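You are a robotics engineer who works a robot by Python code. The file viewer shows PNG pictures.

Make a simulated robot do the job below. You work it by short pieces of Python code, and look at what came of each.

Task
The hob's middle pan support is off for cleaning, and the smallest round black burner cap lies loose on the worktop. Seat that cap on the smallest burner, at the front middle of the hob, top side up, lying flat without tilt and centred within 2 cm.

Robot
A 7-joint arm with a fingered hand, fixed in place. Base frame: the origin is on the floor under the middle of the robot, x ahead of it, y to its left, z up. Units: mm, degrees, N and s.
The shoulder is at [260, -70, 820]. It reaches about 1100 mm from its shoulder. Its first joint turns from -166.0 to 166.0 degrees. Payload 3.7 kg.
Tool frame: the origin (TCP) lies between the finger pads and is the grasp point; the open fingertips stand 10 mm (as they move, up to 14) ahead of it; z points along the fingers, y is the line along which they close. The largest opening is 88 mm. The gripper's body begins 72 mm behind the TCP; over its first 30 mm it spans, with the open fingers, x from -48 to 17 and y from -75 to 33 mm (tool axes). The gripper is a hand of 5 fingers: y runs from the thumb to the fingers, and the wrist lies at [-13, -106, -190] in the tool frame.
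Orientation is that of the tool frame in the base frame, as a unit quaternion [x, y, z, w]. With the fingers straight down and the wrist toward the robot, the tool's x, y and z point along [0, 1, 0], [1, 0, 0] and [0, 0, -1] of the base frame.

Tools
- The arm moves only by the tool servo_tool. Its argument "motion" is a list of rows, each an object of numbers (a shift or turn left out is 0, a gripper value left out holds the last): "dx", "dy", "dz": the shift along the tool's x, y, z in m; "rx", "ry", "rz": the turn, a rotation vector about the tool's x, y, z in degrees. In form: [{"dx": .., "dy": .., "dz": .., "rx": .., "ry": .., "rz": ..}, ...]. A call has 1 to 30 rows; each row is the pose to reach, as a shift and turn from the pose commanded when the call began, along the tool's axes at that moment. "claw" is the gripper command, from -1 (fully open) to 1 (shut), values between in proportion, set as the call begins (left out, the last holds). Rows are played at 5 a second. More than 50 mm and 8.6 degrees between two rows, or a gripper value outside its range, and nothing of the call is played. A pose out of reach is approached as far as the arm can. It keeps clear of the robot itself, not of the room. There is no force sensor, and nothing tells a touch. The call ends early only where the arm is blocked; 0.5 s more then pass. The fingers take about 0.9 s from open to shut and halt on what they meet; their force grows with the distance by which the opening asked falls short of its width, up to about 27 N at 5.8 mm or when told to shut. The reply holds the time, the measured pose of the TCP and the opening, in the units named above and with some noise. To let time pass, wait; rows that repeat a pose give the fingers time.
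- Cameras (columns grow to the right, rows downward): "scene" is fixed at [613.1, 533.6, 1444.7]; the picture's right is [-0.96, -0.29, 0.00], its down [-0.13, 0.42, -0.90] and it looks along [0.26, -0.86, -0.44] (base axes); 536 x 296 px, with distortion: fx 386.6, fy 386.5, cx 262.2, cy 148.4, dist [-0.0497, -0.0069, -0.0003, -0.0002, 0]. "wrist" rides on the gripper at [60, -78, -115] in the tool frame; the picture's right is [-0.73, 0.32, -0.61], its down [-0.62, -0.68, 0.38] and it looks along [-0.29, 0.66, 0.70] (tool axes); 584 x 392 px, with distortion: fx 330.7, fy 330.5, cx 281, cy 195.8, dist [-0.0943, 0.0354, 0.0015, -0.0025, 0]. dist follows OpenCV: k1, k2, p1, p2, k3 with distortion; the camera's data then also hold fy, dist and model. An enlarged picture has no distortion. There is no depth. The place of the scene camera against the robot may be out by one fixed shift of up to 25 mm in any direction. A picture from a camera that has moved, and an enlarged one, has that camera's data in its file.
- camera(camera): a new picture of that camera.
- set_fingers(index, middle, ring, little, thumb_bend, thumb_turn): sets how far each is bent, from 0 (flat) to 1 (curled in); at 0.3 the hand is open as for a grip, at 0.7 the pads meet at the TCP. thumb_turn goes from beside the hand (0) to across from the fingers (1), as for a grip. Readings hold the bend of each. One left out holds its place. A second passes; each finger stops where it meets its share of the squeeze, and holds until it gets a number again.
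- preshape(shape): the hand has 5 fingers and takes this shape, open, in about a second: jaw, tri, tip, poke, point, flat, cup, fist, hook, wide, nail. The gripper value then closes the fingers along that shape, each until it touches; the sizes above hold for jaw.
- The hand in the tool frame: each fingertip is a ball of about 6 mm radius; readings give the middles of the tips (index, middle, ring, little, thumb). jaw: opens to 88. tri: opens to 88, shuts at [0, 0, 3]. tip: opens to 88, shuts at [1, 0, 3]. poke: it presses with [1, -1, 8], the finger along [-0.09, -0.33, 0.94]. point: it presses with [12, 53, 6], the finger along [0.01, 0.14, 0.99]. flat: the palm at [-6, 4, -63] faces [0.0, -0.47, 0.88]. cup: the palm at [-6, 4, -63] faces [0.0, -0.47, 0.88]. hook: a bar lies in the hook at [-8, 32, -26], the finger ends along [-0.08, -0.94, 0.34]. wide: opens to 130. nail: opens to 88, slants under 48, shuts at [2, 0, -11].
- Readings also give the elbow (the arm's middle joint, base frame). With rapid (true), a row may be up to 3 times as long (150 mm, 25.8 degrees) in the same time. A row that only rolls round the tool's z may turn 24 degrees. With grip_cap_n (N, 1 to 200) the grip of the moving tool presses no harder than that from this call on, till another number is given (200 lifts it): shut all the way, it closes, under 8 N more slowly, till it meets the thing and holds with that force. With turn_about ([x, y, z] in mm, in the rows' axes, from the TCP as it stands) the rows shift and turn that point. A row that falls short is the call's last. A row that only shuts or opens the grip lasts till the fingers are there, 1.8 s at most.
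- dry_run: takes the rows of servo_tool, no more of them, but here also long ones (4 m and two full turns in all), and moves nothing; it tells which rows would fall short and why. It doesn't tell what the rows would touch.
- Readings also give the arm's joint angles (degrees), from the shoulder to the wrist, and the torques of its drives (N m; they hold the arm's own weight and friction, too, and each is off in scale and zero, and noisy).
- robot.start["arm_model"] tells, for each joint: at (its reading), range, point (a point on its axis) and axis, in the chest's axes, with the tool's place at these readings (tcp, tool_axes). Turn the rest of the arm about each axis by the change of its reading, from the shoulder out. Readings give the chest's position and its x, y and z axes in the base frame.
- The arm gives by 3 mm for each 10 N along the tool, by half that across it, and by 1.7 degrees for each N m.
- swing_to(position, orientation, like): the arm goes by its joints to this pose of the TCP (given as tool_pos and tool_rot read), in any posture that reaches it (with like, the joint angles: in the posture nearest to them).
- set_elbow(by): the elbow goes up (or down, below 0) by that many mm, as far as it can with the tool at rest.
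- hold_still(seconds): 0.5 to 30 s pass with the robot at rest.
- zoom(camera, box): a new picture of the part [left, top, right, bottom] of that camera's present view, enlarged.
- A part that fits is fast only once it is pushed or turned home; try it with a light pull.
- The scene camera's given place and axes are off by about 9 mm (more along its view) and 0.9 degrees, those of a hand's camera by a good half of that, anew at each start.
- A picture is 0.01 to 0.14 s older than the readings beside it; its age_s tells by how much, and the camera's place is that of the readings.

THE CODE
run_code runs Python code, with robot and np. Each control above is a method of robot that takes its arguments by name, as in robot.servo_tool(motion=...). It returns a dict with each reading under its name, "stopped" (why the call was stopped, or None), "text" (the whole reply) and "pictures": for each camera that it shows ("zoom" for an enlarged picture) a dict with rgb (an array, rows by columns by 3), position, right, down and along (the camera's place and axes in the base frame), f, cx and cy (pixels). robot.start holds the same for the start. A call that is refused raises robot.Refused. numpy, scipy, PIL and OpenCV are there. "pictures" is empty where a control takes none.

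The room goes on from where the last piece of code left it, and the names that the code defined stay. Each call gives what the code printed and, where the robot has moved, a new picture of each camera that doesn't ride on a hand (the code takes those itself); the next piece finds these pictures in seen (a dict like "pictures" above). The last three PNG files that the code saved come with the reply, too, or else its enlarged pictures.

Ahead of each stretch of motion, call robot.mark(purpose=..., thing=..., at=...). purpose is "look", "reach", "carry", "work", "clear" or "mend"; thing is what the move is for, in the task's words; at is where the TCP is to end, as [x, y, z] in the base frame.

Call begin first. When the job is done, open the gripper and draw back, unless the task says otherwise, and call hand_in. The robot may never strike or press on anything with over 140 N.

Request:
begin()

```text
The code runs in /workdir/runs/start0.
time: 0.0
tool_pos: [500.4, -269.9, 1187.0]
tool_rot: [0.707, 0.707, -0.001, 0.0]
opening: 87.6
shape: jaw
bend: [0.3, 0.3, 0.3, 0.3, 0.3, 0.97]
fingertips: [[5.1, 49.2, 2.2], [-9.1, 49.6, 3.1], [-22.9, 50.5, 0.6], [-36.3, 47.3, -16.4], [0.1, -50.2, 0.4]]
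joint angles: [-2.3, -31.5, -28.6, 103.3, 1.5, 71.2, -27.1]
joint torques: [0.57, 6.69, 3.25, -9.84, 0.34, -0.49, -0.01]
elbow: [49.7, -99.8, 1239.1]
chest position: [260.8, -0.3, 820.8]
chest axes: [[1.0, 0.0, -0.0006], [0.0, 1.0, 0.0006], [0.0006, -0.0006, 1.0]]
at 0 s; pictures: scene
```

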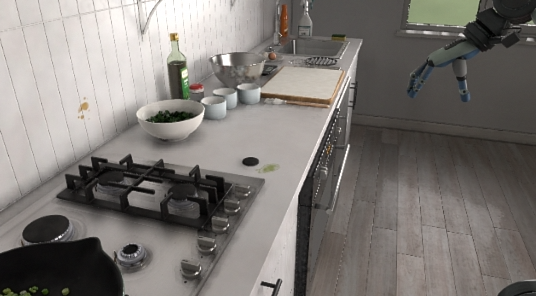

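```python
import numpy as np, json
from PIL import Image
s=robot.start
for k,v in s.items():
    if k!='pictures': print(k,v)
for k,p in s['pictures'].items():
    print(k,{a:(b if a!='rgb' else b.shape) for a,b in p.items()})
def save(p,name,sc=1):
    im=Image.fromarray(np.asarray(p['rgb']).astype(np.uint8))
    if sc!=1: im=im.resize((im.width*sc,im.height*sc),Image.BICUBIC)
    im.save(name)
z1=robot.zoom(camera='scene',box=[215,135,305,185])['pictures']['zoom']
z2=robot.zoom(camera='scene',box=[85,230,175,280])['pictures']['zoom']
w0=robot.camera(camera='wrist')['pictures']['wrist']
for p in (z1,z2,w0): print({a:(b if a!='rgb' else b.shape) for a,b in p.items()})
save(z1,'z1.png');save(z2,'z2.png');save(w0,'w0.png',2)
```

```text
stopped None
text time: 0.0
tool_pos: [500.4, -269.9, 1187.0]
tool_rot: [0.707, 0.707, -0.001, 0.0]
opening: 87.6
shape: jaw
bend: [0.3, 0.3, 0.3, 0.3, 0.3, 0.97]
fingertips: [[5.1, 49.2, 2.2], [-9.1, 49.6, 3.1], [-22.9, 50.5, 0.6], [-36.3, 47.3, -16.4], [0.1, -50.2, 0.4]]
joint angles: [-2.3, -31.5, -28.6, 103.3, 1.5, 71.2, -27.1]
joint torques: [0.57, 6.69, 3.25, -9.84, 0.34, -0.49, -0.01]
elbow: [49.7, -99.8, 1239.1]
chest position: [260.8, -0.3, 820.8]
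chest axes: [[1.0, 0.0, -0.0006], [0.0, 1.0, 0.0006], [0.0006, -0.0006, 1.0]]
time 0.0
tool_pos [500.4, -269.9, 1187.0]
tool_rot [0.707, 0.707, -0.001, 0.0]
opening 87.6
shape jaw
bend [0.3, 0.3, 0.3, 0.3, 0.3, 0.97]
fingertips [[5.1, 49.2, 2.2], [-9.1, 49.6, 3.1], [-22.9, 50.5, 0.6], [-36.3, 47.3, -16.4], [0.1, -50.2, 0.4]]
joint angles [-2.3, -31.5, -28.6, 103.3, 1.5, 71.2, -27.1]
joint torques [0.57, 6.69, 3.25, -9.84, 0.34, -0.49, -0.01]
elbow [49.7, -99.8, 1239.1]
chest position [260.8, -0.3, 820.8]
chest axes [[1.0, 0.0, -0.0006], [0.0, 1.0, 0.0006], [0.0006, -0.0006, 1.0]]
arm_model {'at': [-2.26, -31.51, -28.56, 103.34, 1.5, 71.21, -27.1], 'range': [[-164.0, 164.0], [-84.0, 118.0], [-147.0, 147.0], [2.0, 147.0], [-164.0, 164.0], [-115.0, 115.0], [-172.0, 172.0]], 'point': [[-0.4, -69.6, -159.5], [-0.5, -69.5, 0.5], [-73.6, -72.3, 119.8], [-212.2, -97.7, 417.3], [-111.3, -159.9, 489.6], [132.4, -281.1, 560.1], [174.6, -281.1, 504.2]], 'axis': [[0.0006, -0.0006, -1.0], [-0.0395, 0.9992, -0.0006], [-0.5227, -0.0201, 0.8523], [0.3724, 0.8939, 0.2495], [0.8668, -0.4311, 0.2507], [0.3636, 0.8904, 0.274], [0.6023, -0.0003, -0.7983]], 'slides': [False, False, False, False, False, False, False], 'tcp': [238.5, -268.6, 370.4], 'tool_axes': [[0.0, 1.0, -0.0004], [1.0, 0.0, 0.0006], [0.0006, -0.0004, -1.0]]}
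scene {'position': array([ 613.1,  533.6, 1444.7]), 'right': array([-0.9567, -0.291 ,  0.    ]), 'down': array([-0.1285,  0.4223, -0.8973]), 'along': array([ 0.2612, -0.8585, -0.4414]), 'f': 386.6, 'cx': 262.2, 'cy': 148.4, 'fy': 386.5, 'dist': array([-0.0497, -0.0069, -0.0003, -0.0002,  0.    ]), 'model': 'radial', 'age_s': 0.049, 'rgb': (296, 536, 3)}
wrist {'position': array([ 421.7, -210.2, 1303.2]), 'right': array([ 0.3238, -0.7259,  0.6067]), 'down': array([-0.6802, -0.6243, -0.3841]), 'along': array([ 0.6576, -0.2884, -0.696 ]), 'f': 330.7, 'cx': 281.0, 'cy': 195.8, 'fy': 330.5, 'dist': array([-0.0943,  0.0354,  0.0015, -0.0025,  0.    ]), 'model': 'radial', 'age_s': 0.039, 'rgb': (392, 584, 3)}
{'position': array([ 613.1,  533.6, 1444.7]), 'right': array([-0.9567, -0.291 ,  0.    ]), 'down': array([-0.1285,  0.4223, -0.8973]), 'along': array([ 0.2612, -0.8585, -0.4414]), 'f': 2264.8, 'cx': 281.0, 'cy': 78.7, 'age_s': 0.049, 'rgb': (294, 536, 3)}
{'position': array([ 613.1,  533.6, 1444.7]), 'right': array([-0.9567, -0.291 ,  0.    ]), 'down': array([-0.1285,  0.4223, -0.8973]), 'along': array([ 0.2612, -0.8585, -0.4414]), 'f': 2182.7, 'cx': 1024.4, 'cy': -463.4, 'age_s': 0.049, 'rgb': (294, 536, 3)}
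{'position': array([ 421.7, -210.2, 1303.2]), 'right': array([ 0.3238, -0.7259,  0.6067]), 'down': array([-0.6802, -0.6243, -0.3841]), 'along': array([ 0.6576, -0.2884, -0.696 ]), 'f': 330.7, 'cx': 281.0, 'cy': 195.8, 'fy': 330.5, 'dist': array([-0.0943,  0.0354,  0.0015, -0.0025,  0.    ]), 'model': 'radial', 'age_s': 0.039, 'rgb': (392, 584, 3)}
at 0 s; pictures: z1.png, z2.png, w0.png
```

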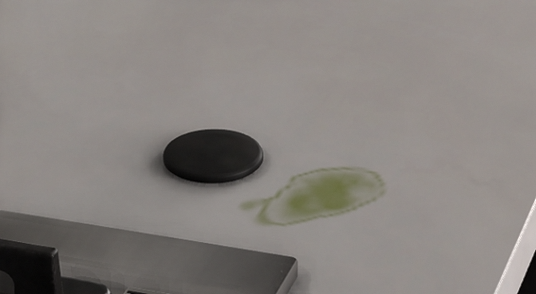

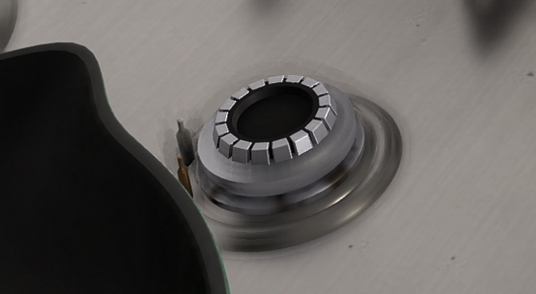

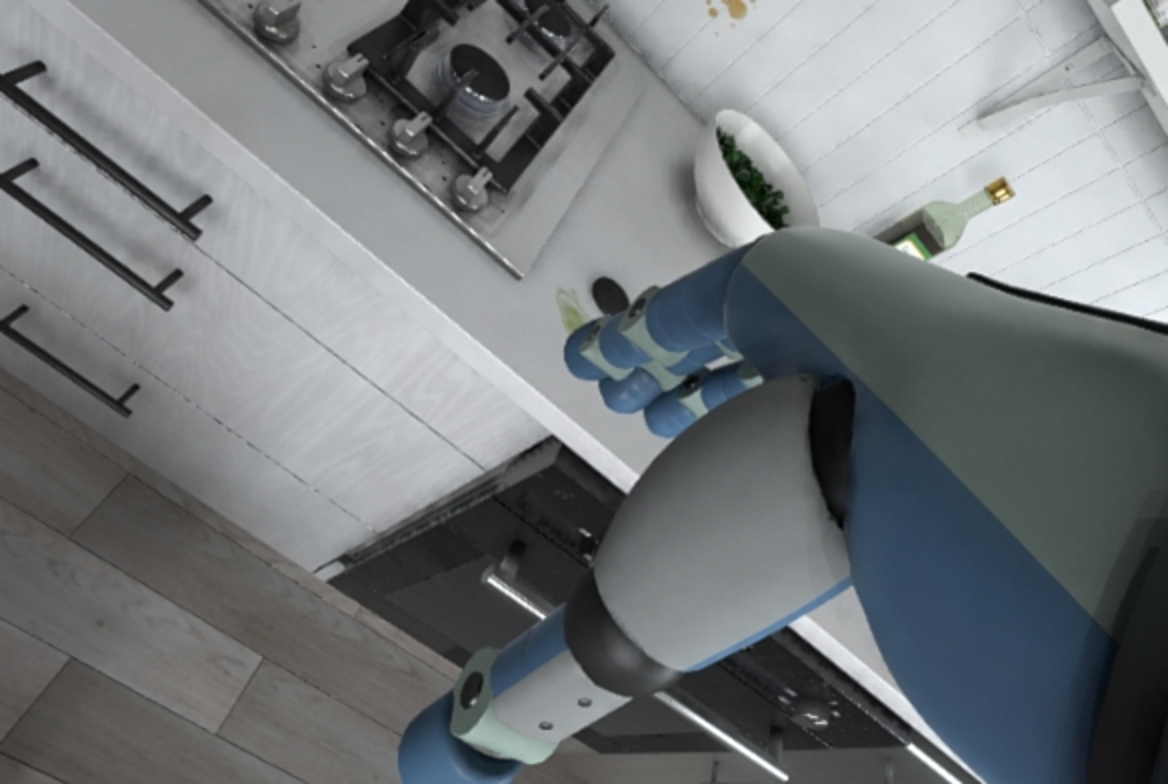

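```python
import cv2
from scipy.spatial.transform import Rotation as Rot
def ray(p,u,v):
    fy=p.get('fy',p['f'])
    if 'dist' in p and p['dist'] is not None:
        K=np.array([[p['f'],0,p['cx']],[0,fy,p['cy']],[0,0,1.]])
        x,y=cv2.undistortPointsIter(np.array([[[u,v]]],float),K,np.array(p['dist'],float),None,None,(3,50,1e-9))[0,0]
    else: x,y=(u-p['cx'])/p['f'],(v-p['cy'])/fy
    d=np.array(p['along'])+x*np.array(p['right'])+y*np.array(p['down'])
    return np.array(p['position'],float),d/np.linalg.norm(d)
def proj(p,P):
    P=np.atleast_2d(P)-np.array(p['position'])
    c=np.c_[P@p['right'],P@p['down'],P@p['along']]
    K=np.array([[p['f'],0,p['cx']],[0,p.get('fy',p['f']),p['cy']],[0,0,1.]])
    return cv2.projectPoints(c,np.zeros(3),np.zeros(3),K,np.array(p.get('dist',np.zeros(5)),float))[0][:,0]
def tri(rays):
    A=np.zeros((3,3));b=np.zeros(3)
    for o,d in rays:
        M=np.eye(3)-np.outer(d,d);A+=M;b+=M@o
    P=np.linalg.solve(A,b)
    return P,[round(float(np.linalg.norm(np.cross(P-o,d))),1) for o,d in rays]
def onz(p,u,v,z):
    o,d=ray(p,u,v);return o+d*(z-o[2])/d[2]
np.set_printoptions(precision=1,suppress=True)
s0=s['pictures']['scene']
print('cap',tri([ray(z1,213,154),ray(w0,304.7,147.5)]))
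print('corner',tri([ray(z1,297,259),ray(w0,260.5,138.5)]))
print('stain',tri([ray(z1,325,195),ray(w0,285.5,155)]))
z3=robot.zoom(camera='wrist',box=[250,115,348,181])['pictures']['zoom']
z4=robot.zoom(camera='scene',box=[0,140,280,296])['pictures']['zoom']
save(z3,'z3.png',2);save(z4,'z4.png',2);save(s0,'s0.png',3)
```

```text
cap (array([ 919.4, -369.6,  930. ]), [5.6, 5.6])
corner (array([ 852.8, -288. ,  930. ]), [5.6, 5.6])
stain (array([ 855.6, -339.2,  935.9]), [4.0, 4.0])
at 0 s; pictures: z3.png, z4.png, s0.png
```

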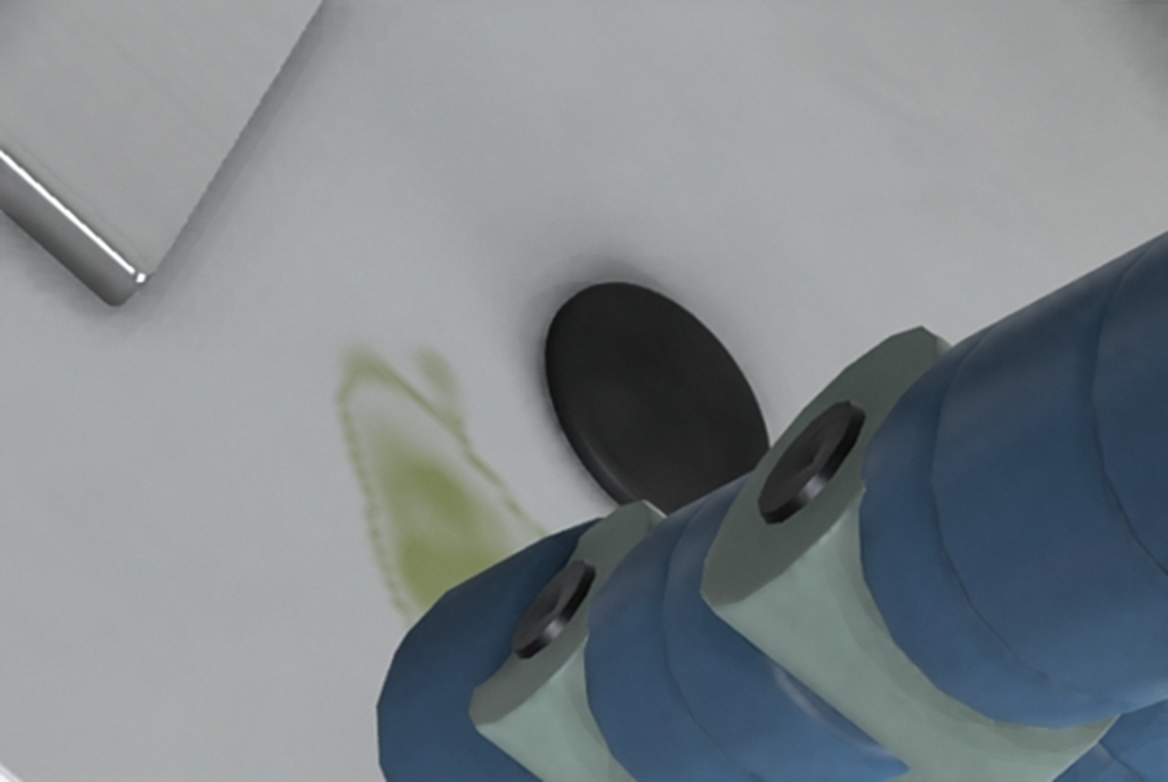

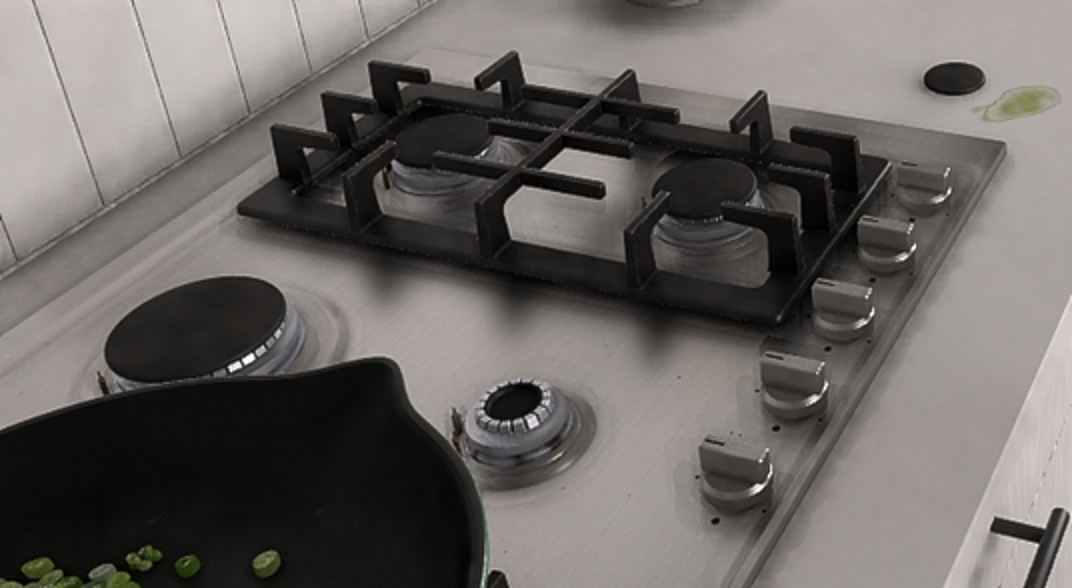

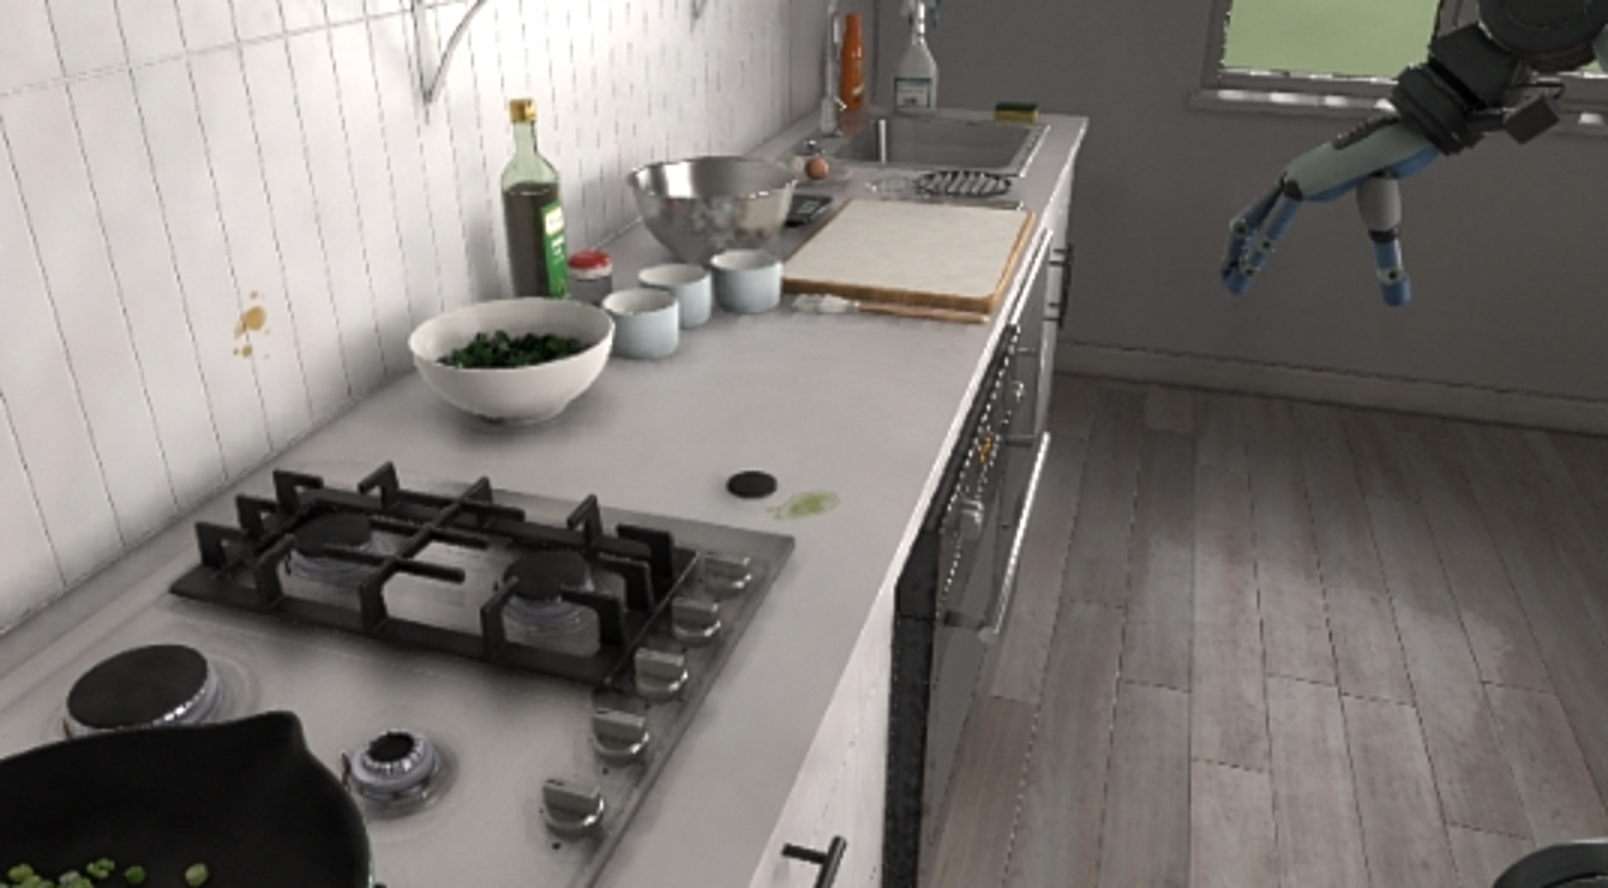

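```python
from PIL import ImageDraw
def pose(r):
    return np.array(r['tool_pos'],float),Rot.from_quat(r['tool_rot'])
def tips(r):
    P,R=pose(r);return P+R.apply(np.array(r['fingertips']))
def draw(p,name,pts=[],sc=2,rad=None,lines=[]):
    im=Image.fromarray(np.asarray(p['rgb']).astype(np.uint8));im=im.resize((im.width*sc,im.height*sc),Image.BICUBIC)
    d=ImageDraw.Draw(im)
    for P in pts:
        u,v=(proj(p,P)[0]+.5)*sc-.5
        r=3 if rad is None else rad*p['f']/((P-p['position'])@p['along'])*sc
        d.ellipse([u-r,v-r,u+r,v+r],outline=(255,0,0))
    for L in lines:
        q=(proj(p,L)+.5)*sc-.5
        d.line([tuple(a) for a in q],fill=(255,255,0))
    im.save(name)
z5=robot.zoom(camera='scene',box=[395,60,485,110])['pictures']['zoom']
draw(z5,'z5.png',tips(s),2,6)
draw(w0,'w0.png',tips(s),2,6)
print(tips(s))
for z in (930,945,960): print(z,onz(z2,279,109,z))
for u,v in [(355,43),(297,207),(252,296)]: print(onz(s0,u,v,925))
```

```text
[[ 549.6 -264.8 1184.7]
 [ 550.  -279.  1183.8]
 [ 550.9 -292.8 1186.4]
 [ 547.7 -306.2 1203.4]
 [ 450.2 -269.8 1186.7]]
930 [1034.6   40.5  930. ]
945 [1022.3   54.8  945. ]
960 [1010.1   69.2  960. ]
[  786.9 -2249.6   925. ]
[ 752.9 -204.6  925. ]
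[769.7  79.  925. ]
at 0 s; pictures: z5.png, w0.png
```

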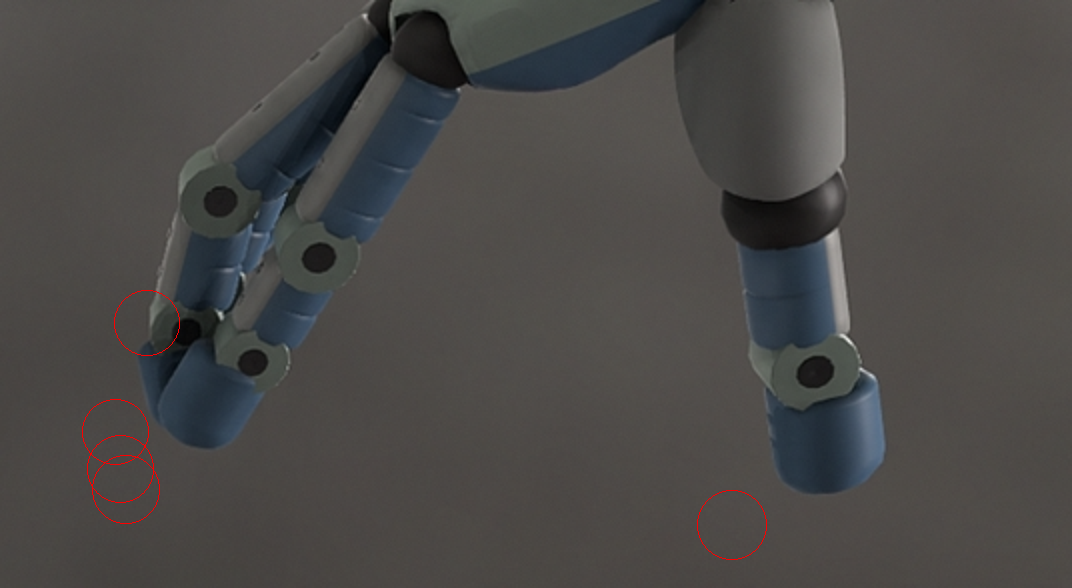

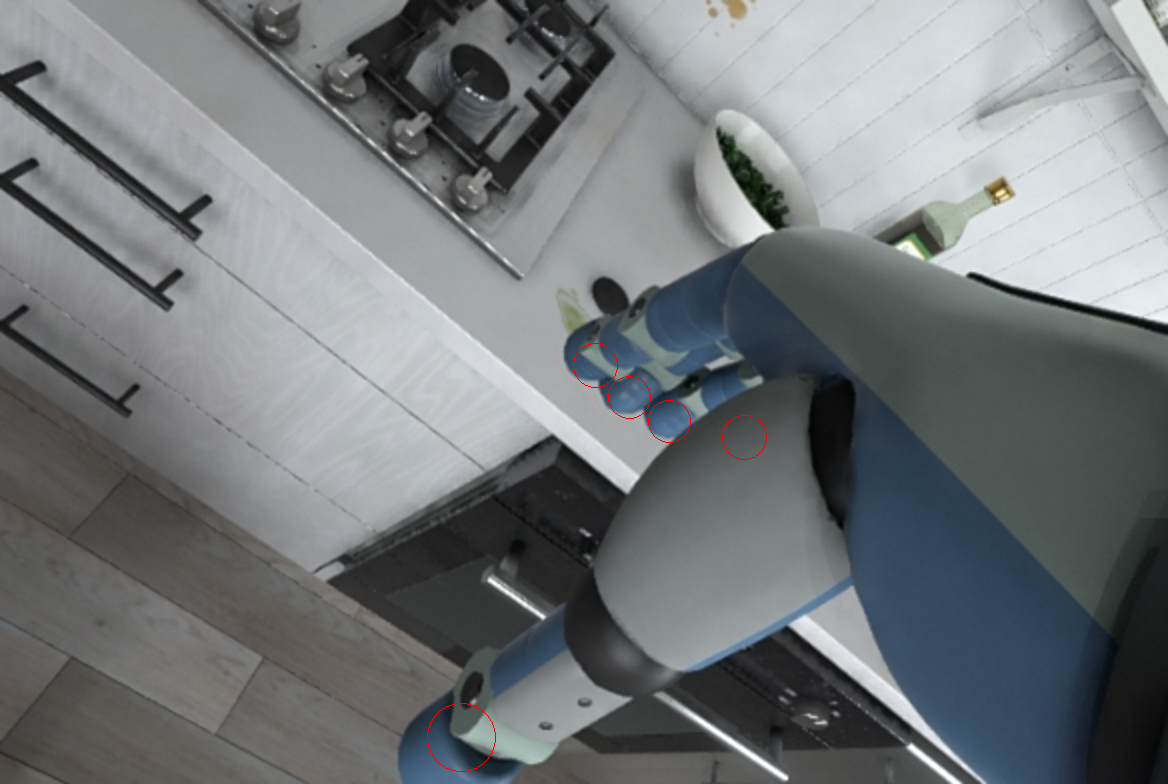

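```python
def shifted(p,d):
    q=dict(p);q['position']=np.array(p['position'])+d;return q
T=tips(s)
ds=[]
for P,(u,v) in ((T[0],(203/2,412/2)),(T[4],(825/2,457/2))):
    o,d=ray(z5,u,v);e=(P-o)-d*((P-o)@d);ds.append(e);print(e)
dsh=np.mean(ds,0)
print('cap',tri([ray(shifted(z1,dsh),213,154),ray(w0,304.7,147.5)]))
print('corner',tri([ray(shifted(z1,dsh),297,259),ray(w0,260.5,138.5)]))
for z in (925,940,955): print(z,onz(shifted(z2,dsh),279,109,z))
R0=Rot.from_matrix(np.array([[0,1,0],[1,0,0],[0,0,-1.]]).T)
cmdP=np.array(s['tool_pos'],float);cmdR=Rot.from_quat(s['tool_rot'])
def rows_for(way,P0,Rs):
    out=[]
    for P,R in way:
        d=Rs.inv().apply(np.array(P)-P0)/1000; r=(Rs.inv()*R).as_rotvec(degrees=True)
        out.append(dict(dx=float(d[0]),dy=float(d[1]),dz=float(d[2]),rx=float(r[0]),ry=float(r[1]),rz=float(r[2])))
    return out
print(robot.dry_run(motion=rows_for([((900,-370,1030),R0),((930,-375,925),R0),((930,-375,1030),R0),((1040,50,1030),R0),((1040,50,940),R0)],cmdP,cmdR))['text'])
```

```text
[ 10.8   3.4 -14.3]
[ 12.1   1.3 -13. ]
cap (array([ 934.3, -374.1,  915.2]), [2.8, 2.8])
corner (array([ 866.6, -290.1,  915.4]), [3.7, 3.7])
925 [1039.    51.1  925. ]
940 [1026.7   65.5  940. ]
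955 [1014.4   79.9  955. ]
every row is in reach
fingertips at the last pose, as now bent (base frame): [[1088.0, 56.0, 942.0], [1089.0, 42.0, 941.0], [1089.0, 28.0, 944.0], [1087.0, 15.0, 960.0], [989.0, 51.0, 943.0]]
at 0 s; pictures: scene
```

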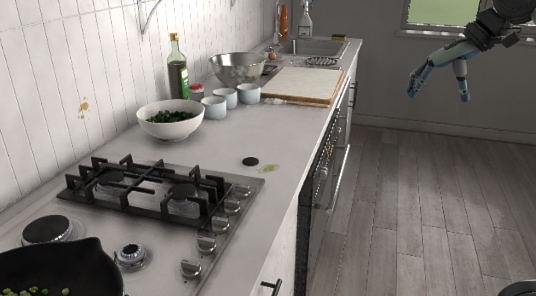

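```python
from scipy.spatial.transform import Slerp
log=[]
def show(r):
    print({k:r[k] for k in ('time','tool_pos','tool_rot','opening','bend','stopped','joint torques') if k in r}); print('tips',r['fingertips'])
def ease(n):
    t=np.arange(1,n+1)/n; return .5-.5*np.cos(np.pi*t)
def play(way,**kw):
    global cmdP,cmdR,last
    r=robot.servo_tool(motion=rows_for(way,cmdP,cmdR),**kw)
    cmdP=np.array(way[-1][0],float);cmdR=way[-1][1];last=r;log.append(r);show(r);return r
def line(P,R=None,n=None,step=28):
    P=np.array(P,float);R=cmdR if R is None else R
    if n is None: n=max(2,int(np.ceil(np.linalg.norm(P-cmdP)/step)))
    sl=Slerp([0,1],Rot.concatenate([cmdR,R]))
    return [(cmdP+(P-cmdP)*t,sl(min(t,1))) for t in ease(n)]
robot.mark(purpose='reach',thing='smallest burner cap',at=[905,-370,1000])
r=play(line([905,-370,1000],R0))
w1=robot.camera(camera='wrist')['pictures']['wrist']
u,v=proj(w1,[934,-374,915])[0];print(u,v)
w1z=robot.zoom(camera='wrist',box=[int(u-60),int(v-40),int(u+60),int(v+40)])['pictures']['zoom']
draw(w1,'w1.png',[np.array([934,-374,915.])]);save(w1z,'w1z.png',2)
```

```text
{'time': 4.5, 'tool_pos': [905.6, -370.1, 1002.2], 'tool_rot': [0.707, 0.707, -0.001, -0.001], 'opening': 87.6, 'bend': [0.3, 0.3, 0.3, 0.3, 0.3, 0.97], 'stopped': None, 'joint torques': [0.07, -23.55, -3.84, -9.94, 0.38, -0.33, 0.08]}
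tips [[5.1, 49.2, 2.2], [-9.1, 49.6, 3.1], [-22.9, 50.5, 0.6], [-36.3, 47.3, -16.4], [0.1, -50.2, 0.4]]
223.65852950445623 259.4893887450824
at 4 s; pictures: scene, w1.png, w1z.png
```

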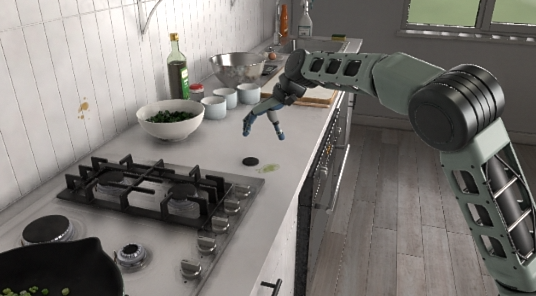

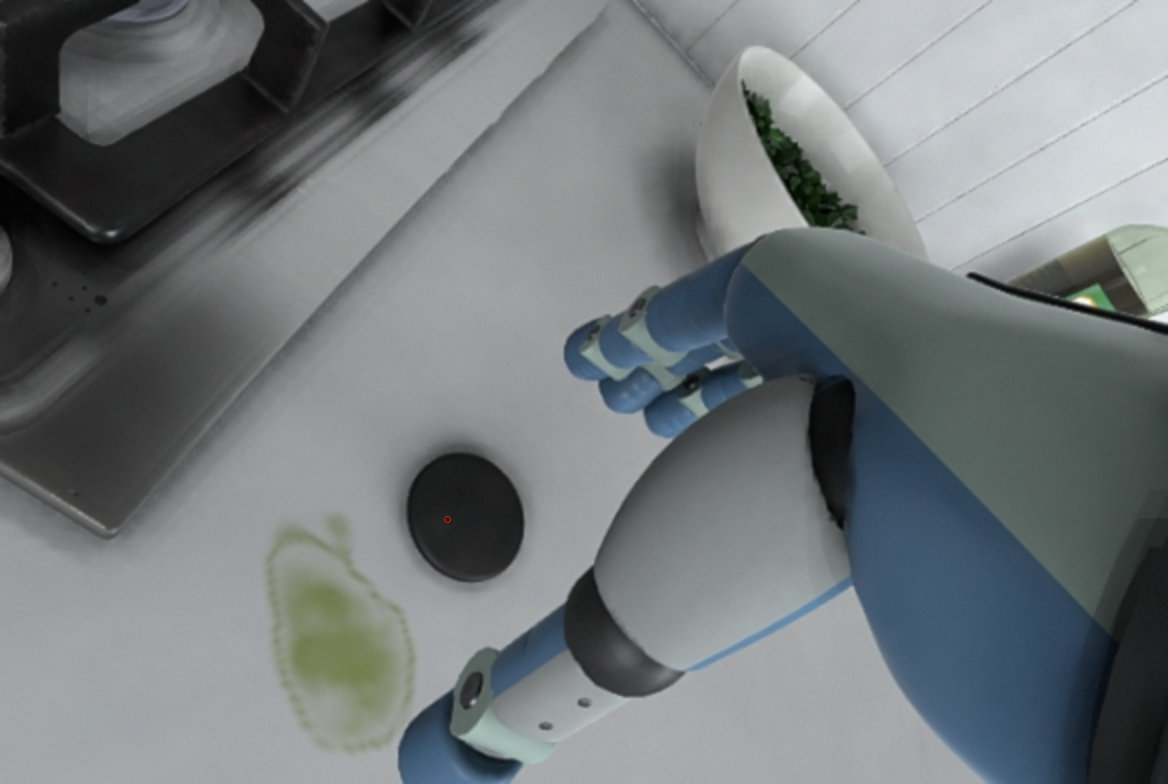

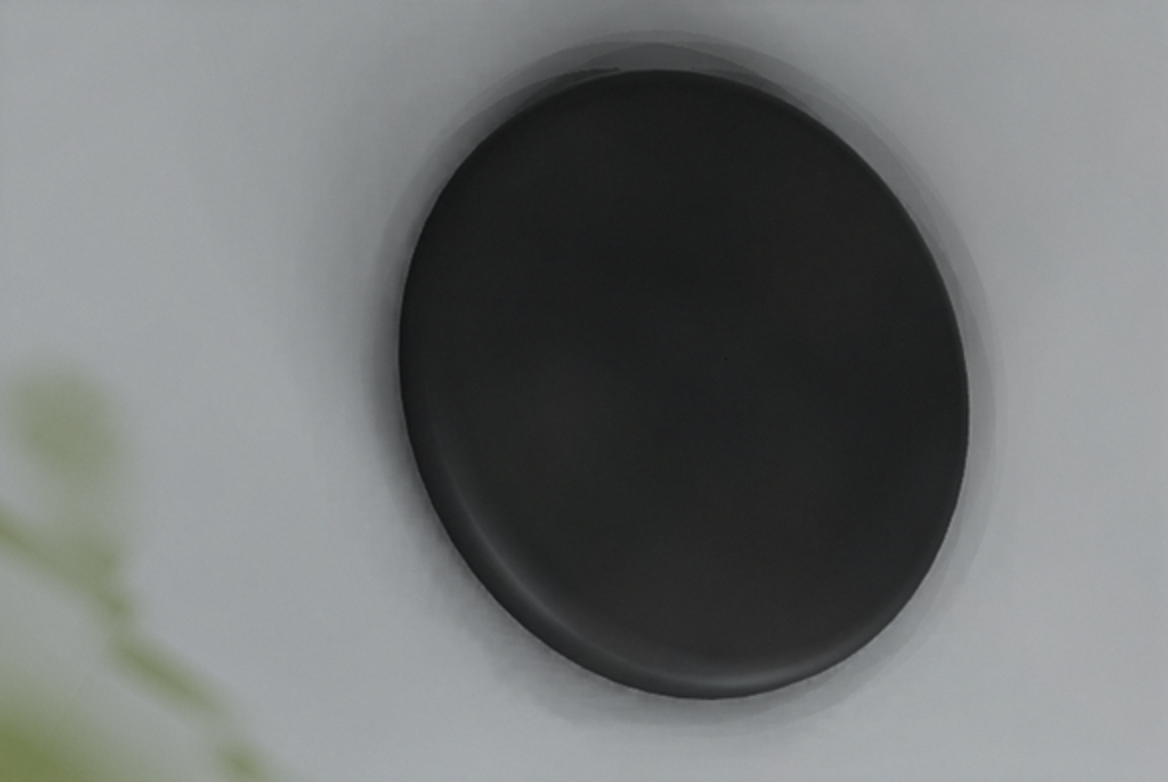

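```python
r1=last
z6=robot.zoom(camera='scene',box=[222,100,312,150])['pictures']['zoom']
draw(shifted(z6,dsh),'z6.png',tips(r1),2,6)
w1y=robot.zoom(camera='wrist',box=[30,225,190,332])['pictures']['zoom']
save(w1y,'w1y.png',2)
z7=robot.zoom(camera='scene',box=[232,150,282,184])['pictures']['zoom']
save(z7,'z7.png',2)
print(z7['rgb'].shape,w1y['rgb'].shape, w1['position'], w1z['position'])
```

```text
(294, 536, 3) (391, 584, 3) [ 826.  -309.2 1116.4] [ 826.  -309.2 1116.4]
at 4 s; pictures: z6.png, w1y.png, z7.png
```

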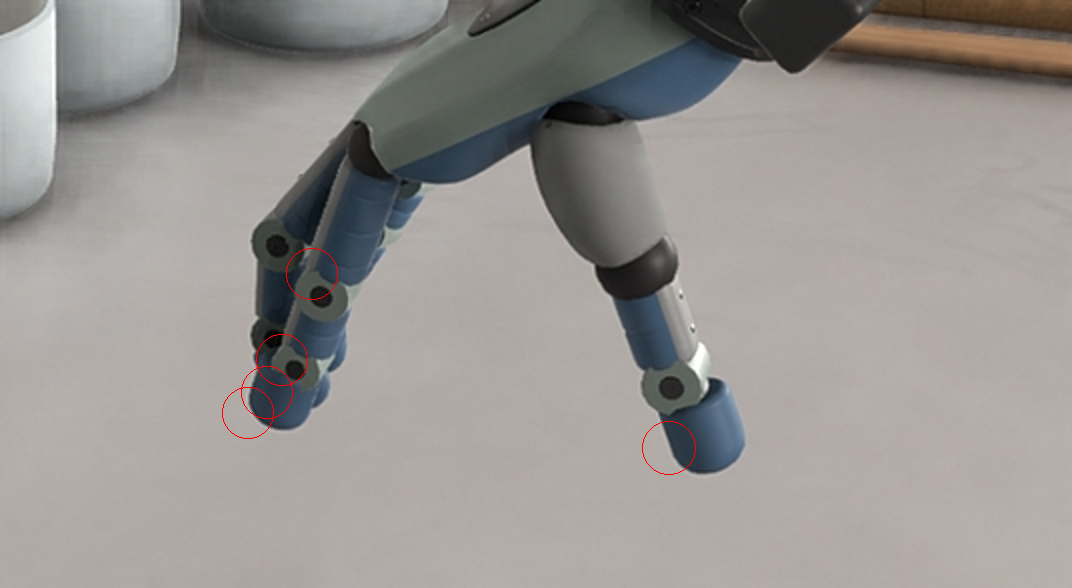

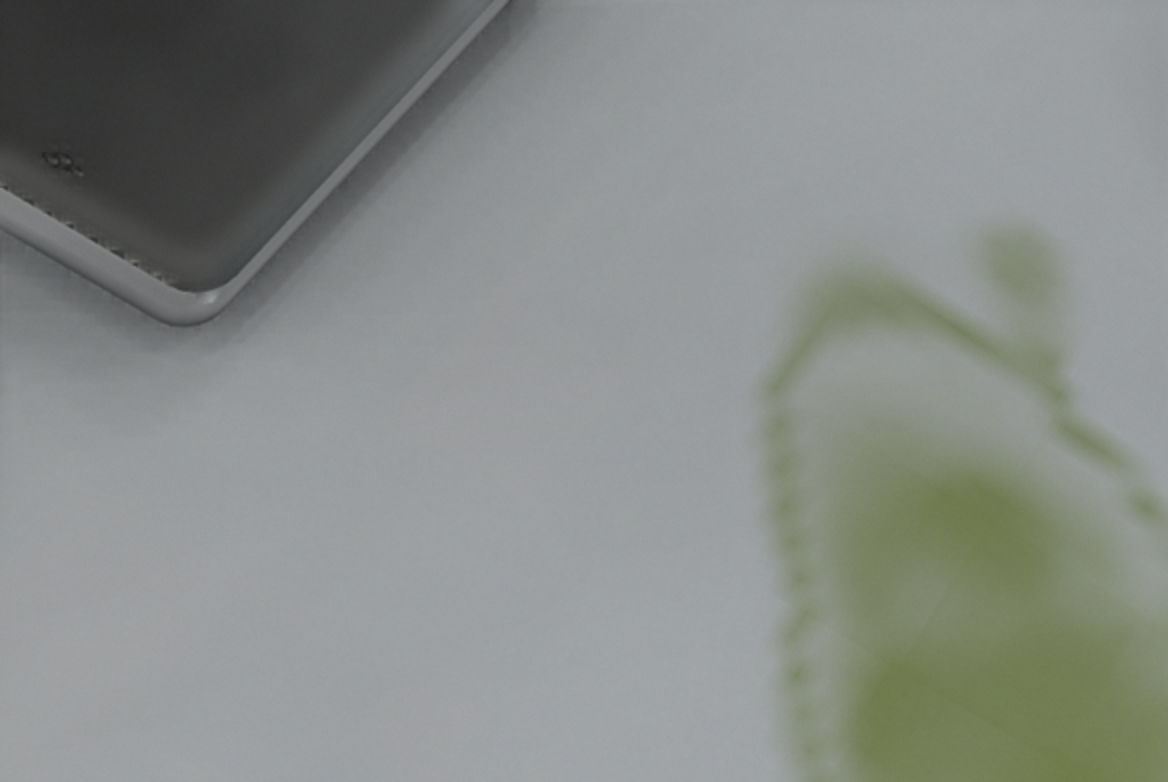

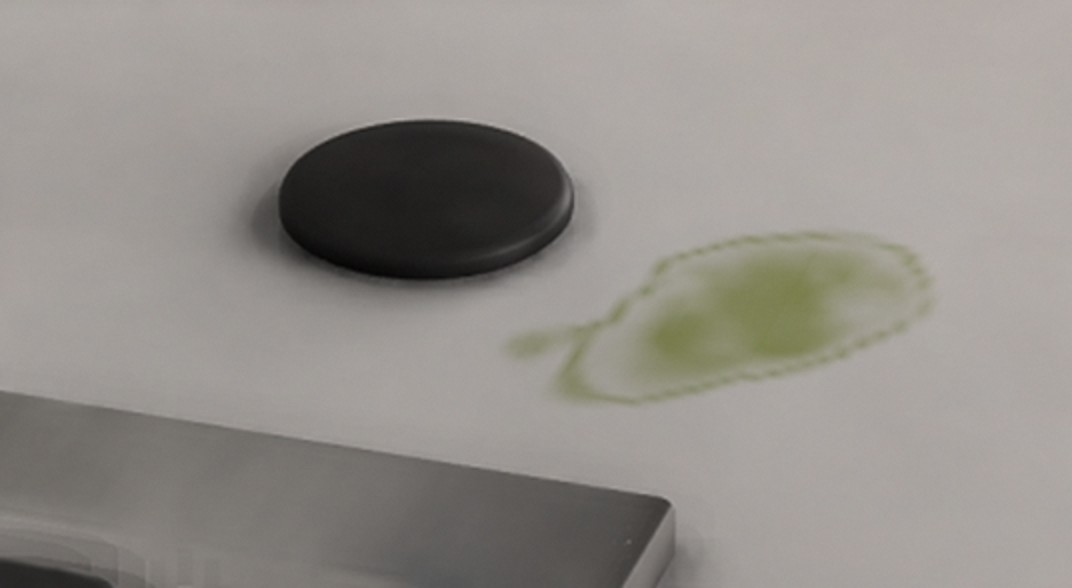

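```python
from scipy.optimize import least_squares
def h(u,v,sc=2): return ((u+.5)/sc-.5,(v+.5)/sc-.5)
def corr(p,kind,x):
    q=dict(p);M=np.array([p['right'],p['down'],p['along']]).T
    c=x[:6] if kind=='s' else x[6:12]
    M2=M@Rot.from_rotvec(c[3:],degrees=True).as_matrix()
    q['position']=np.array(p['position'])+M@c[:3];q['right'],q['down'],q['along']=M2.T
    return q
world={
 'blob':[(z7,'s',h(526,345),.7),(w1y,'w',h(1020,262),.5),(z3,'w',h(433,372),1.2)],
 'stc':[(z7,'s',h(572,388),1),(w1y,'w',h(855,290),1),(z3,'w',h(360,365),1.5)],
 'corner':[(z7,'s',h(668,502),.7),(w1y,'w',h(207,298),.7),(z3,'w',h(141,278),1.2)],
 'cap':[(z7,'s',h(426,199),.5),(w1z,'w',h(684,384),.5),(z3,'w',h(657,405),1.5)],
 'wall':[(s0,'s',h(254,317,3),3),(w0,'w',h(735,8),4)],
 'bottle':[(s0,'s',h(523,110,3),2),(w0,'w',h(1000,190),2)],
}
hand={
 'thpin':[(z5,'s',s,h(815,371),.7),(z6,'s',r1,h(671,387),.7),(w1,'w',r1,h(471,689),.7)],
 'idip':[(z5,'s',s,h(252,362),.7),(z6,'s',r1,h(294,369),.7),(z3,'w',s,h(553,609),.7)],
 'ipip':[(z5,'s',s,h(318,257),.7),(z6,'s',r1,h(320,296),.7),(z3,'w',s,h(811,461),.7)],
}
tipobs=[(z5,'s',s,0,h(203,412),2.),(z5,'s',s,4,h(825,457),2.),(z6,'s',r1,0,h(280,403),2.),(z6,'s',r1,4,h(708,443),2.),
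        (w1,'w',r1,1,h(625,392),1.5),(w1,'w',r1,2,h(666,417),1.5),(w1,'w',r1,0,h(588,357),2)]
def rerr(p,uv,P):
    o,d=ray(p,*uv);e=(P-o)-d*((P-o)@d);return np.array([e@p['right'],e@p['down'],e@p['along']])
def solve():
    wk=list(world);hk=list(hand)
    x0=np.r_[np.zeros(12),np.concatenate([tri([ray(p,*uv) for p,k,uv,sg in world[n]])[0] for n in wk]),np.tile([0,0,-20.],len(hk))]
    def res(x):
        out=[x[:3]/14,x[3:6]/.6,x[6:9]/3,x[9:12]/.35]
        for i,n in enumerate(wk):
            for p,k,uv,sg in world[n]: out.append(rerr(corr(p,k,x),uv,x[12+3*i:15+3*i])/sg)
        o=12+3*len(wk)
        for i,n in enumerate(hk):
            for p,k,r,uv,sg in hand[n]:
                P,R=pose(r);out.append(rerr(corr(p,k,x),uv,P+R.apply(x[o+3*i:o+3+3*i]))/(sg+.4))
        for p,k,r,i,uv,sg in tipobs: out.append(rerr(corr(p,k,x),uv,tips(r)[i])/sg)
        return np.concatenate(out)
    f=least_squares(res,x0);x=f.x
    sd=np.sqrt(np.diag(np.linalg.inv(f.jac.T@f.jac)))
    print('cost',f.cost,'scene',x[:6].round(2).tolist(),'wrist',x[6:12].round(2).tolist())
    for i,n in enumerate(wk+hk): print(n,x[12+3*i:15+3*i],sd[12+3*i:15+3*i])
    return x
X=solve()
def outline(p,thr,seed):
    g=cv2.GaussianBlur(np.asarray(p['rgb']).astype(np.float32).mean(2),(0,0),.7)
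    n,lab=cv2.connectedComponents((g<thr).astype(np.uint8))
    m=(lab==lab[int(seed[1]),int(seed[0])]).astype(np.uint8)
    c=max(cv2.findContours(m,cv2.RETR_EXTERNAL,cv2.CHAIN_APPROX_NONE)[0],key=len)[:,0].astype(float)
    return c
for p,k,thr,seed in ((z7,'s',75,(213,100)),(w1z,'w',70,(342,192))):
    c=outline(p,thr,seed);q=corr(p,k,X)
    P=np.array([onz(q,u,v,X[12+9+2]) for u,v in c])
    print(cv2.fitEllipse(P[:,:2].astype(np.float32)))
```

```text
cost 9.164622742129398 scene [-12.18, 11.17, -8.39, -0.15, -0.37, -0.03] wrist [2.27, 0.88, 4.11, 0.05, 0.53, 0.17]
blob [ 919.1 -349.8  901.9] [1.2 1.4 1.6]
stc [ 907.8 -338.6  901.9] [1.4 1.6 1.8]
corner [ 878.9 -298.6  908.4] [1.2 1.5 1.5]
cap [ 948.7 -388.   904.4] [1.3 1.5 1.6]
wall [1441.6 -315.8 1050.3] [7.1 5.  3.9]
bottle [1349.7 -717.5 1184.9] [6.9 6.1 2.7]
thpin [  9.5 -45.8 -16.7] [1.8 1.1 1.5]
idip [ 11.6  44.5 -11.2] [1.6 1.2 1.3]
ipip [ 13.3  37.  -31.3] [1.6 1.2 1.3]
((949.900146484375, -386.9766540527344), (50.466278076171875, 58.17622375488281), 10.457496643066406)
((950.1837768554688, -388.37042236328125), (50.38865661621094, 51.34602355957031), 67.64248657226562)
at 4 s; pictures: none, as the robot has not moved
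```

```python
robot.mark(purpose='reach',thing='smallest burner cap',at=[950,-387,932])
r=robot.preshape(shape='tri');show(r)
r2=play(line([950,-387,932],R0,n=6),claw=-0.5)
w2=robot.camera(camera='wrist')['pictures']['wrist']
q=corr(w2,'w',X)
u,v=proj(q,[950,-388,904])[0];print(u,v)
w2z=robot.zoom(camera='wrist',box=[int(u-120),int(v-80),int(u+120),int(v+80)])['pictures']['zoom']
th=np.linspace(0,2*np.pi,60)
def circ(c,r): return np.array(c)+r*np.c_[np.cos(th),np.sin(th),0*th]
draw(q,'w2.png',tips(r2),2,6,[circ([950,-388,904.4],25)]);save(w2z,'w2z.png',2)
z8=robot.zoom(camera='scene',box=[215,130,295,175])['pictures']['zoom']
draw(corr(z8,'s',X),'z8.png',tips(r2),2,6)
print(tips(r2))
```

```text
{'time': 5.4, 'tool_pos': [905.8, -370.0, 1001.8], 'tool_rot': [0.707, 0.707, -0.001, -0.001], 'opening': 86.2, 'bend': [0.31, 0.3, 0.92, 0.93, 0.3, 0.97], 'stopped': None, 'joint torques': [0.54, -24.51, -3.59, -10.19, 0.42, -0.28, 0.08]}
tips [[7.7, 49.2, 2.1], [-7.1, 50.0, 2.8], [-21.5, -6.5, -41.8], [-31.3, -8.1, -46.5], [0.1, -50.2, 0.4]]
{'time': 7.1, 'tool_pos': [947.7, -384.8, 935.8], 'tool_rot': [0.707, 0.707, -0.001, -0.001], 'opening': 66.4, 'bend': [0.4, 0.4, 0.95, 0.96, 0.39, 0.99], 'stopped': None, 'joint torques': [0.1, -28.07, -3.78, -9.99, 0.49, -0.34, 0.02]}
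tips [[7.1, 38.7, 2.5], [-6.6, 38.9, 4.1], [-20.8, -6.0, -45.7], [-29.7, -7.2, -52.5], [-0.1, -38.9, 3.5]]
241.5321766619989 275.0247003624394
[[ 986.4 -377.7  933.2]
 [ 986.6 -391.4  931.6]
 [ 941.8 -405.6  981.5]
 [ 940.6 -414.5  988.3]
 [ 908.8 -384.9  932.4]]
at 7 s; pictures: scene, w2.png, w2z.png, z8.png
```

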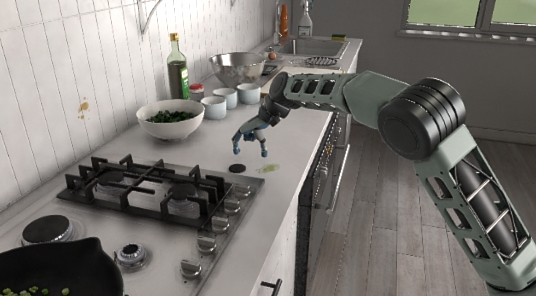

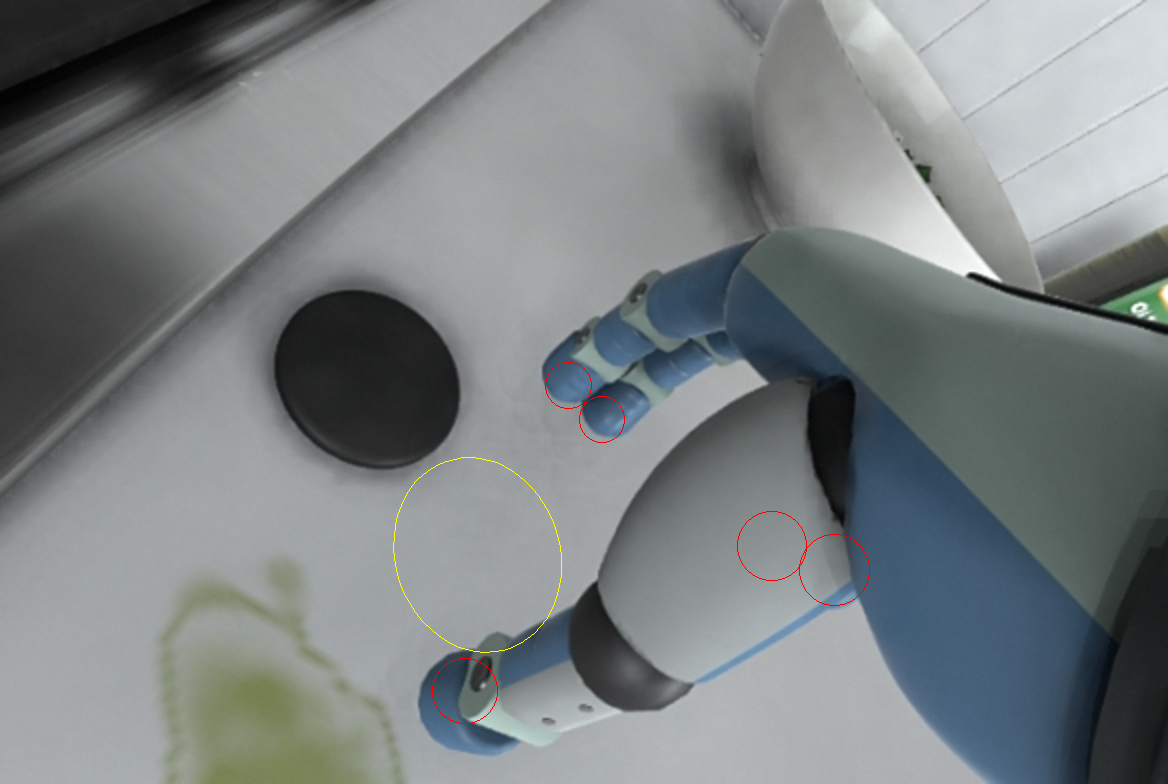

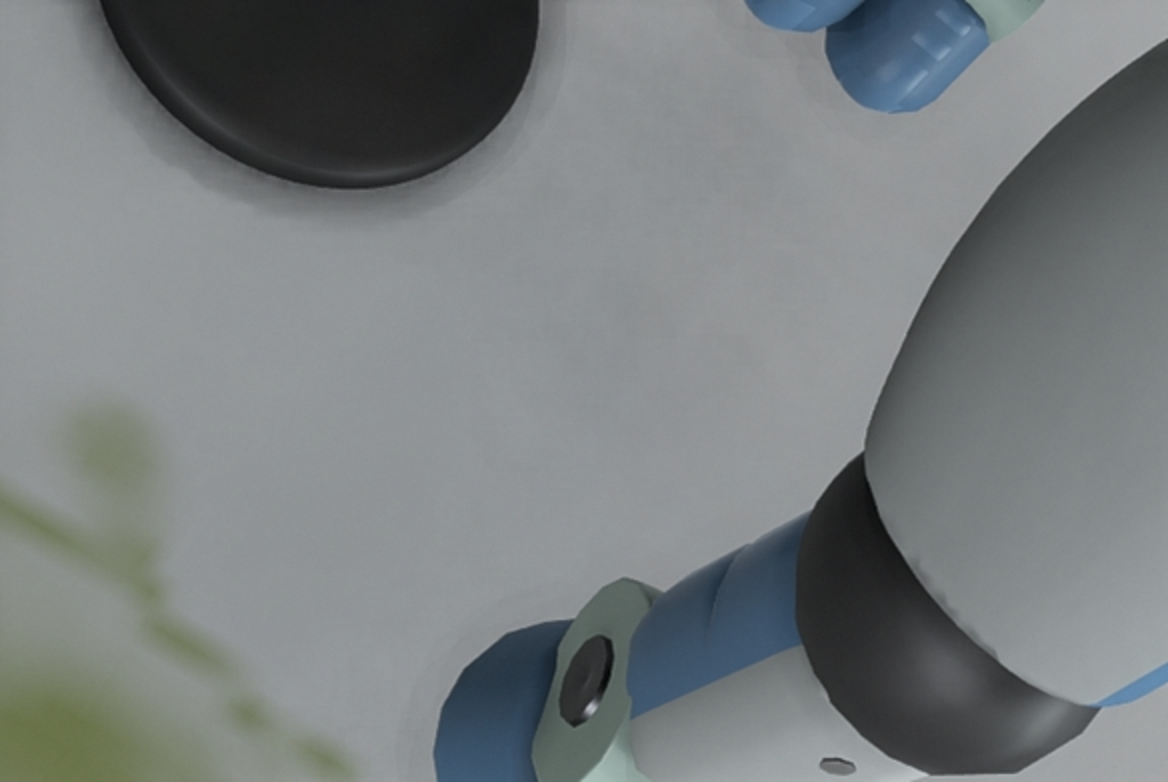

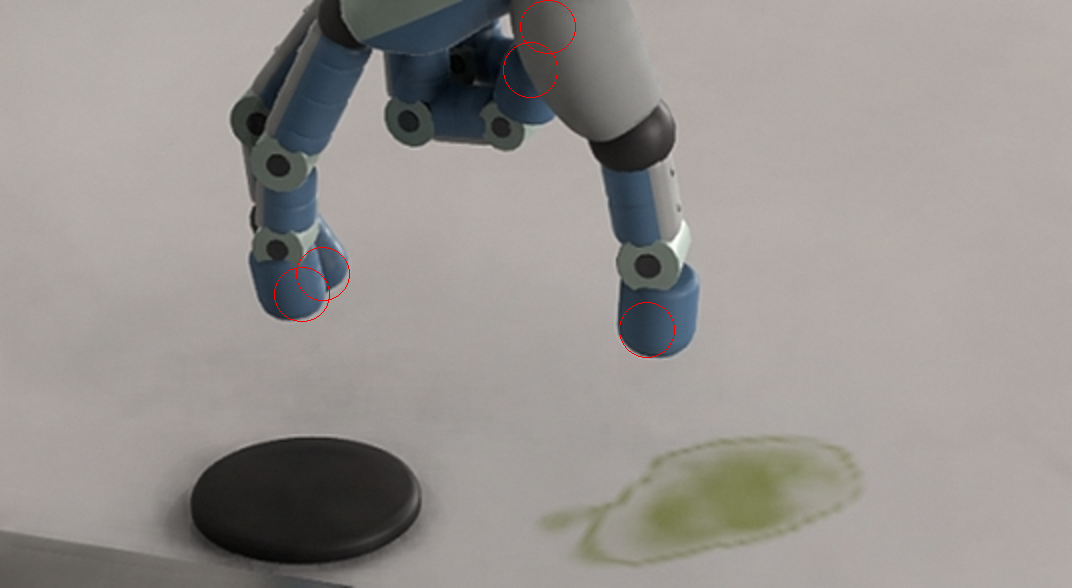

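```python
w2=robot.camera(camera='wrist')['pictures']['wrist']
w2z=robot.zoom(camera='wrist',box=[60,130,330,311])['pictures']['zoom']
z9=robot.zoom(camera='scene',box=[215,130,295,185])['pictures']['zoom']
save(w2z,'w2z.png',2);save(z9,'z9.png',2)
def capfit(p,k,thr,guess,z=904.4):
    q=corr(p,k,X)
    seed=proj(q,guess)[0]
    c=outline(p,thr,seed)
    P=np.array([onz(q,u,v,z) for u,v in c])
    e=cv2.fitEllipse(P[:,:2].astype(np.float32));print(np.round(e[0],1),np.round(e[1],1),round(e[2]),'px',cv2.fitEllipse(c.astype(np.float32))[0]);return e
g=onz(corr(w2,'w',X),183,189,904.4);print(g)
for p,k,t in ((w2,'w',70),(w2z,'w',70),(z8,'s',75),(z9,'s',75)): capfit(p,k,t,g)
print(w2['position'],w2z['position'])
```

```text
[ 969.6 -338.4  904.4]
[ 972.  -339.2] [49.  50.8] 80 px (182.88352966308594, 189.00518798828125)
[ 971.9 -339.5] [49.5 51.4] 79 px (273.2626953125, 128.72283935546875)
[ 972.6 -337.8] [49.9 57.7] 12 px (150.3587188720703, 251.3780517578125)
[ 971.7 -335.5] [47.7 65.2] 17 px (171.75778198242188, 208.00485229492188)
[ 869.6 -324.2 1051. ] [ 869.6 -324.2 1051. ]
at 7 s; pictures: w2z.png, z9.png
```

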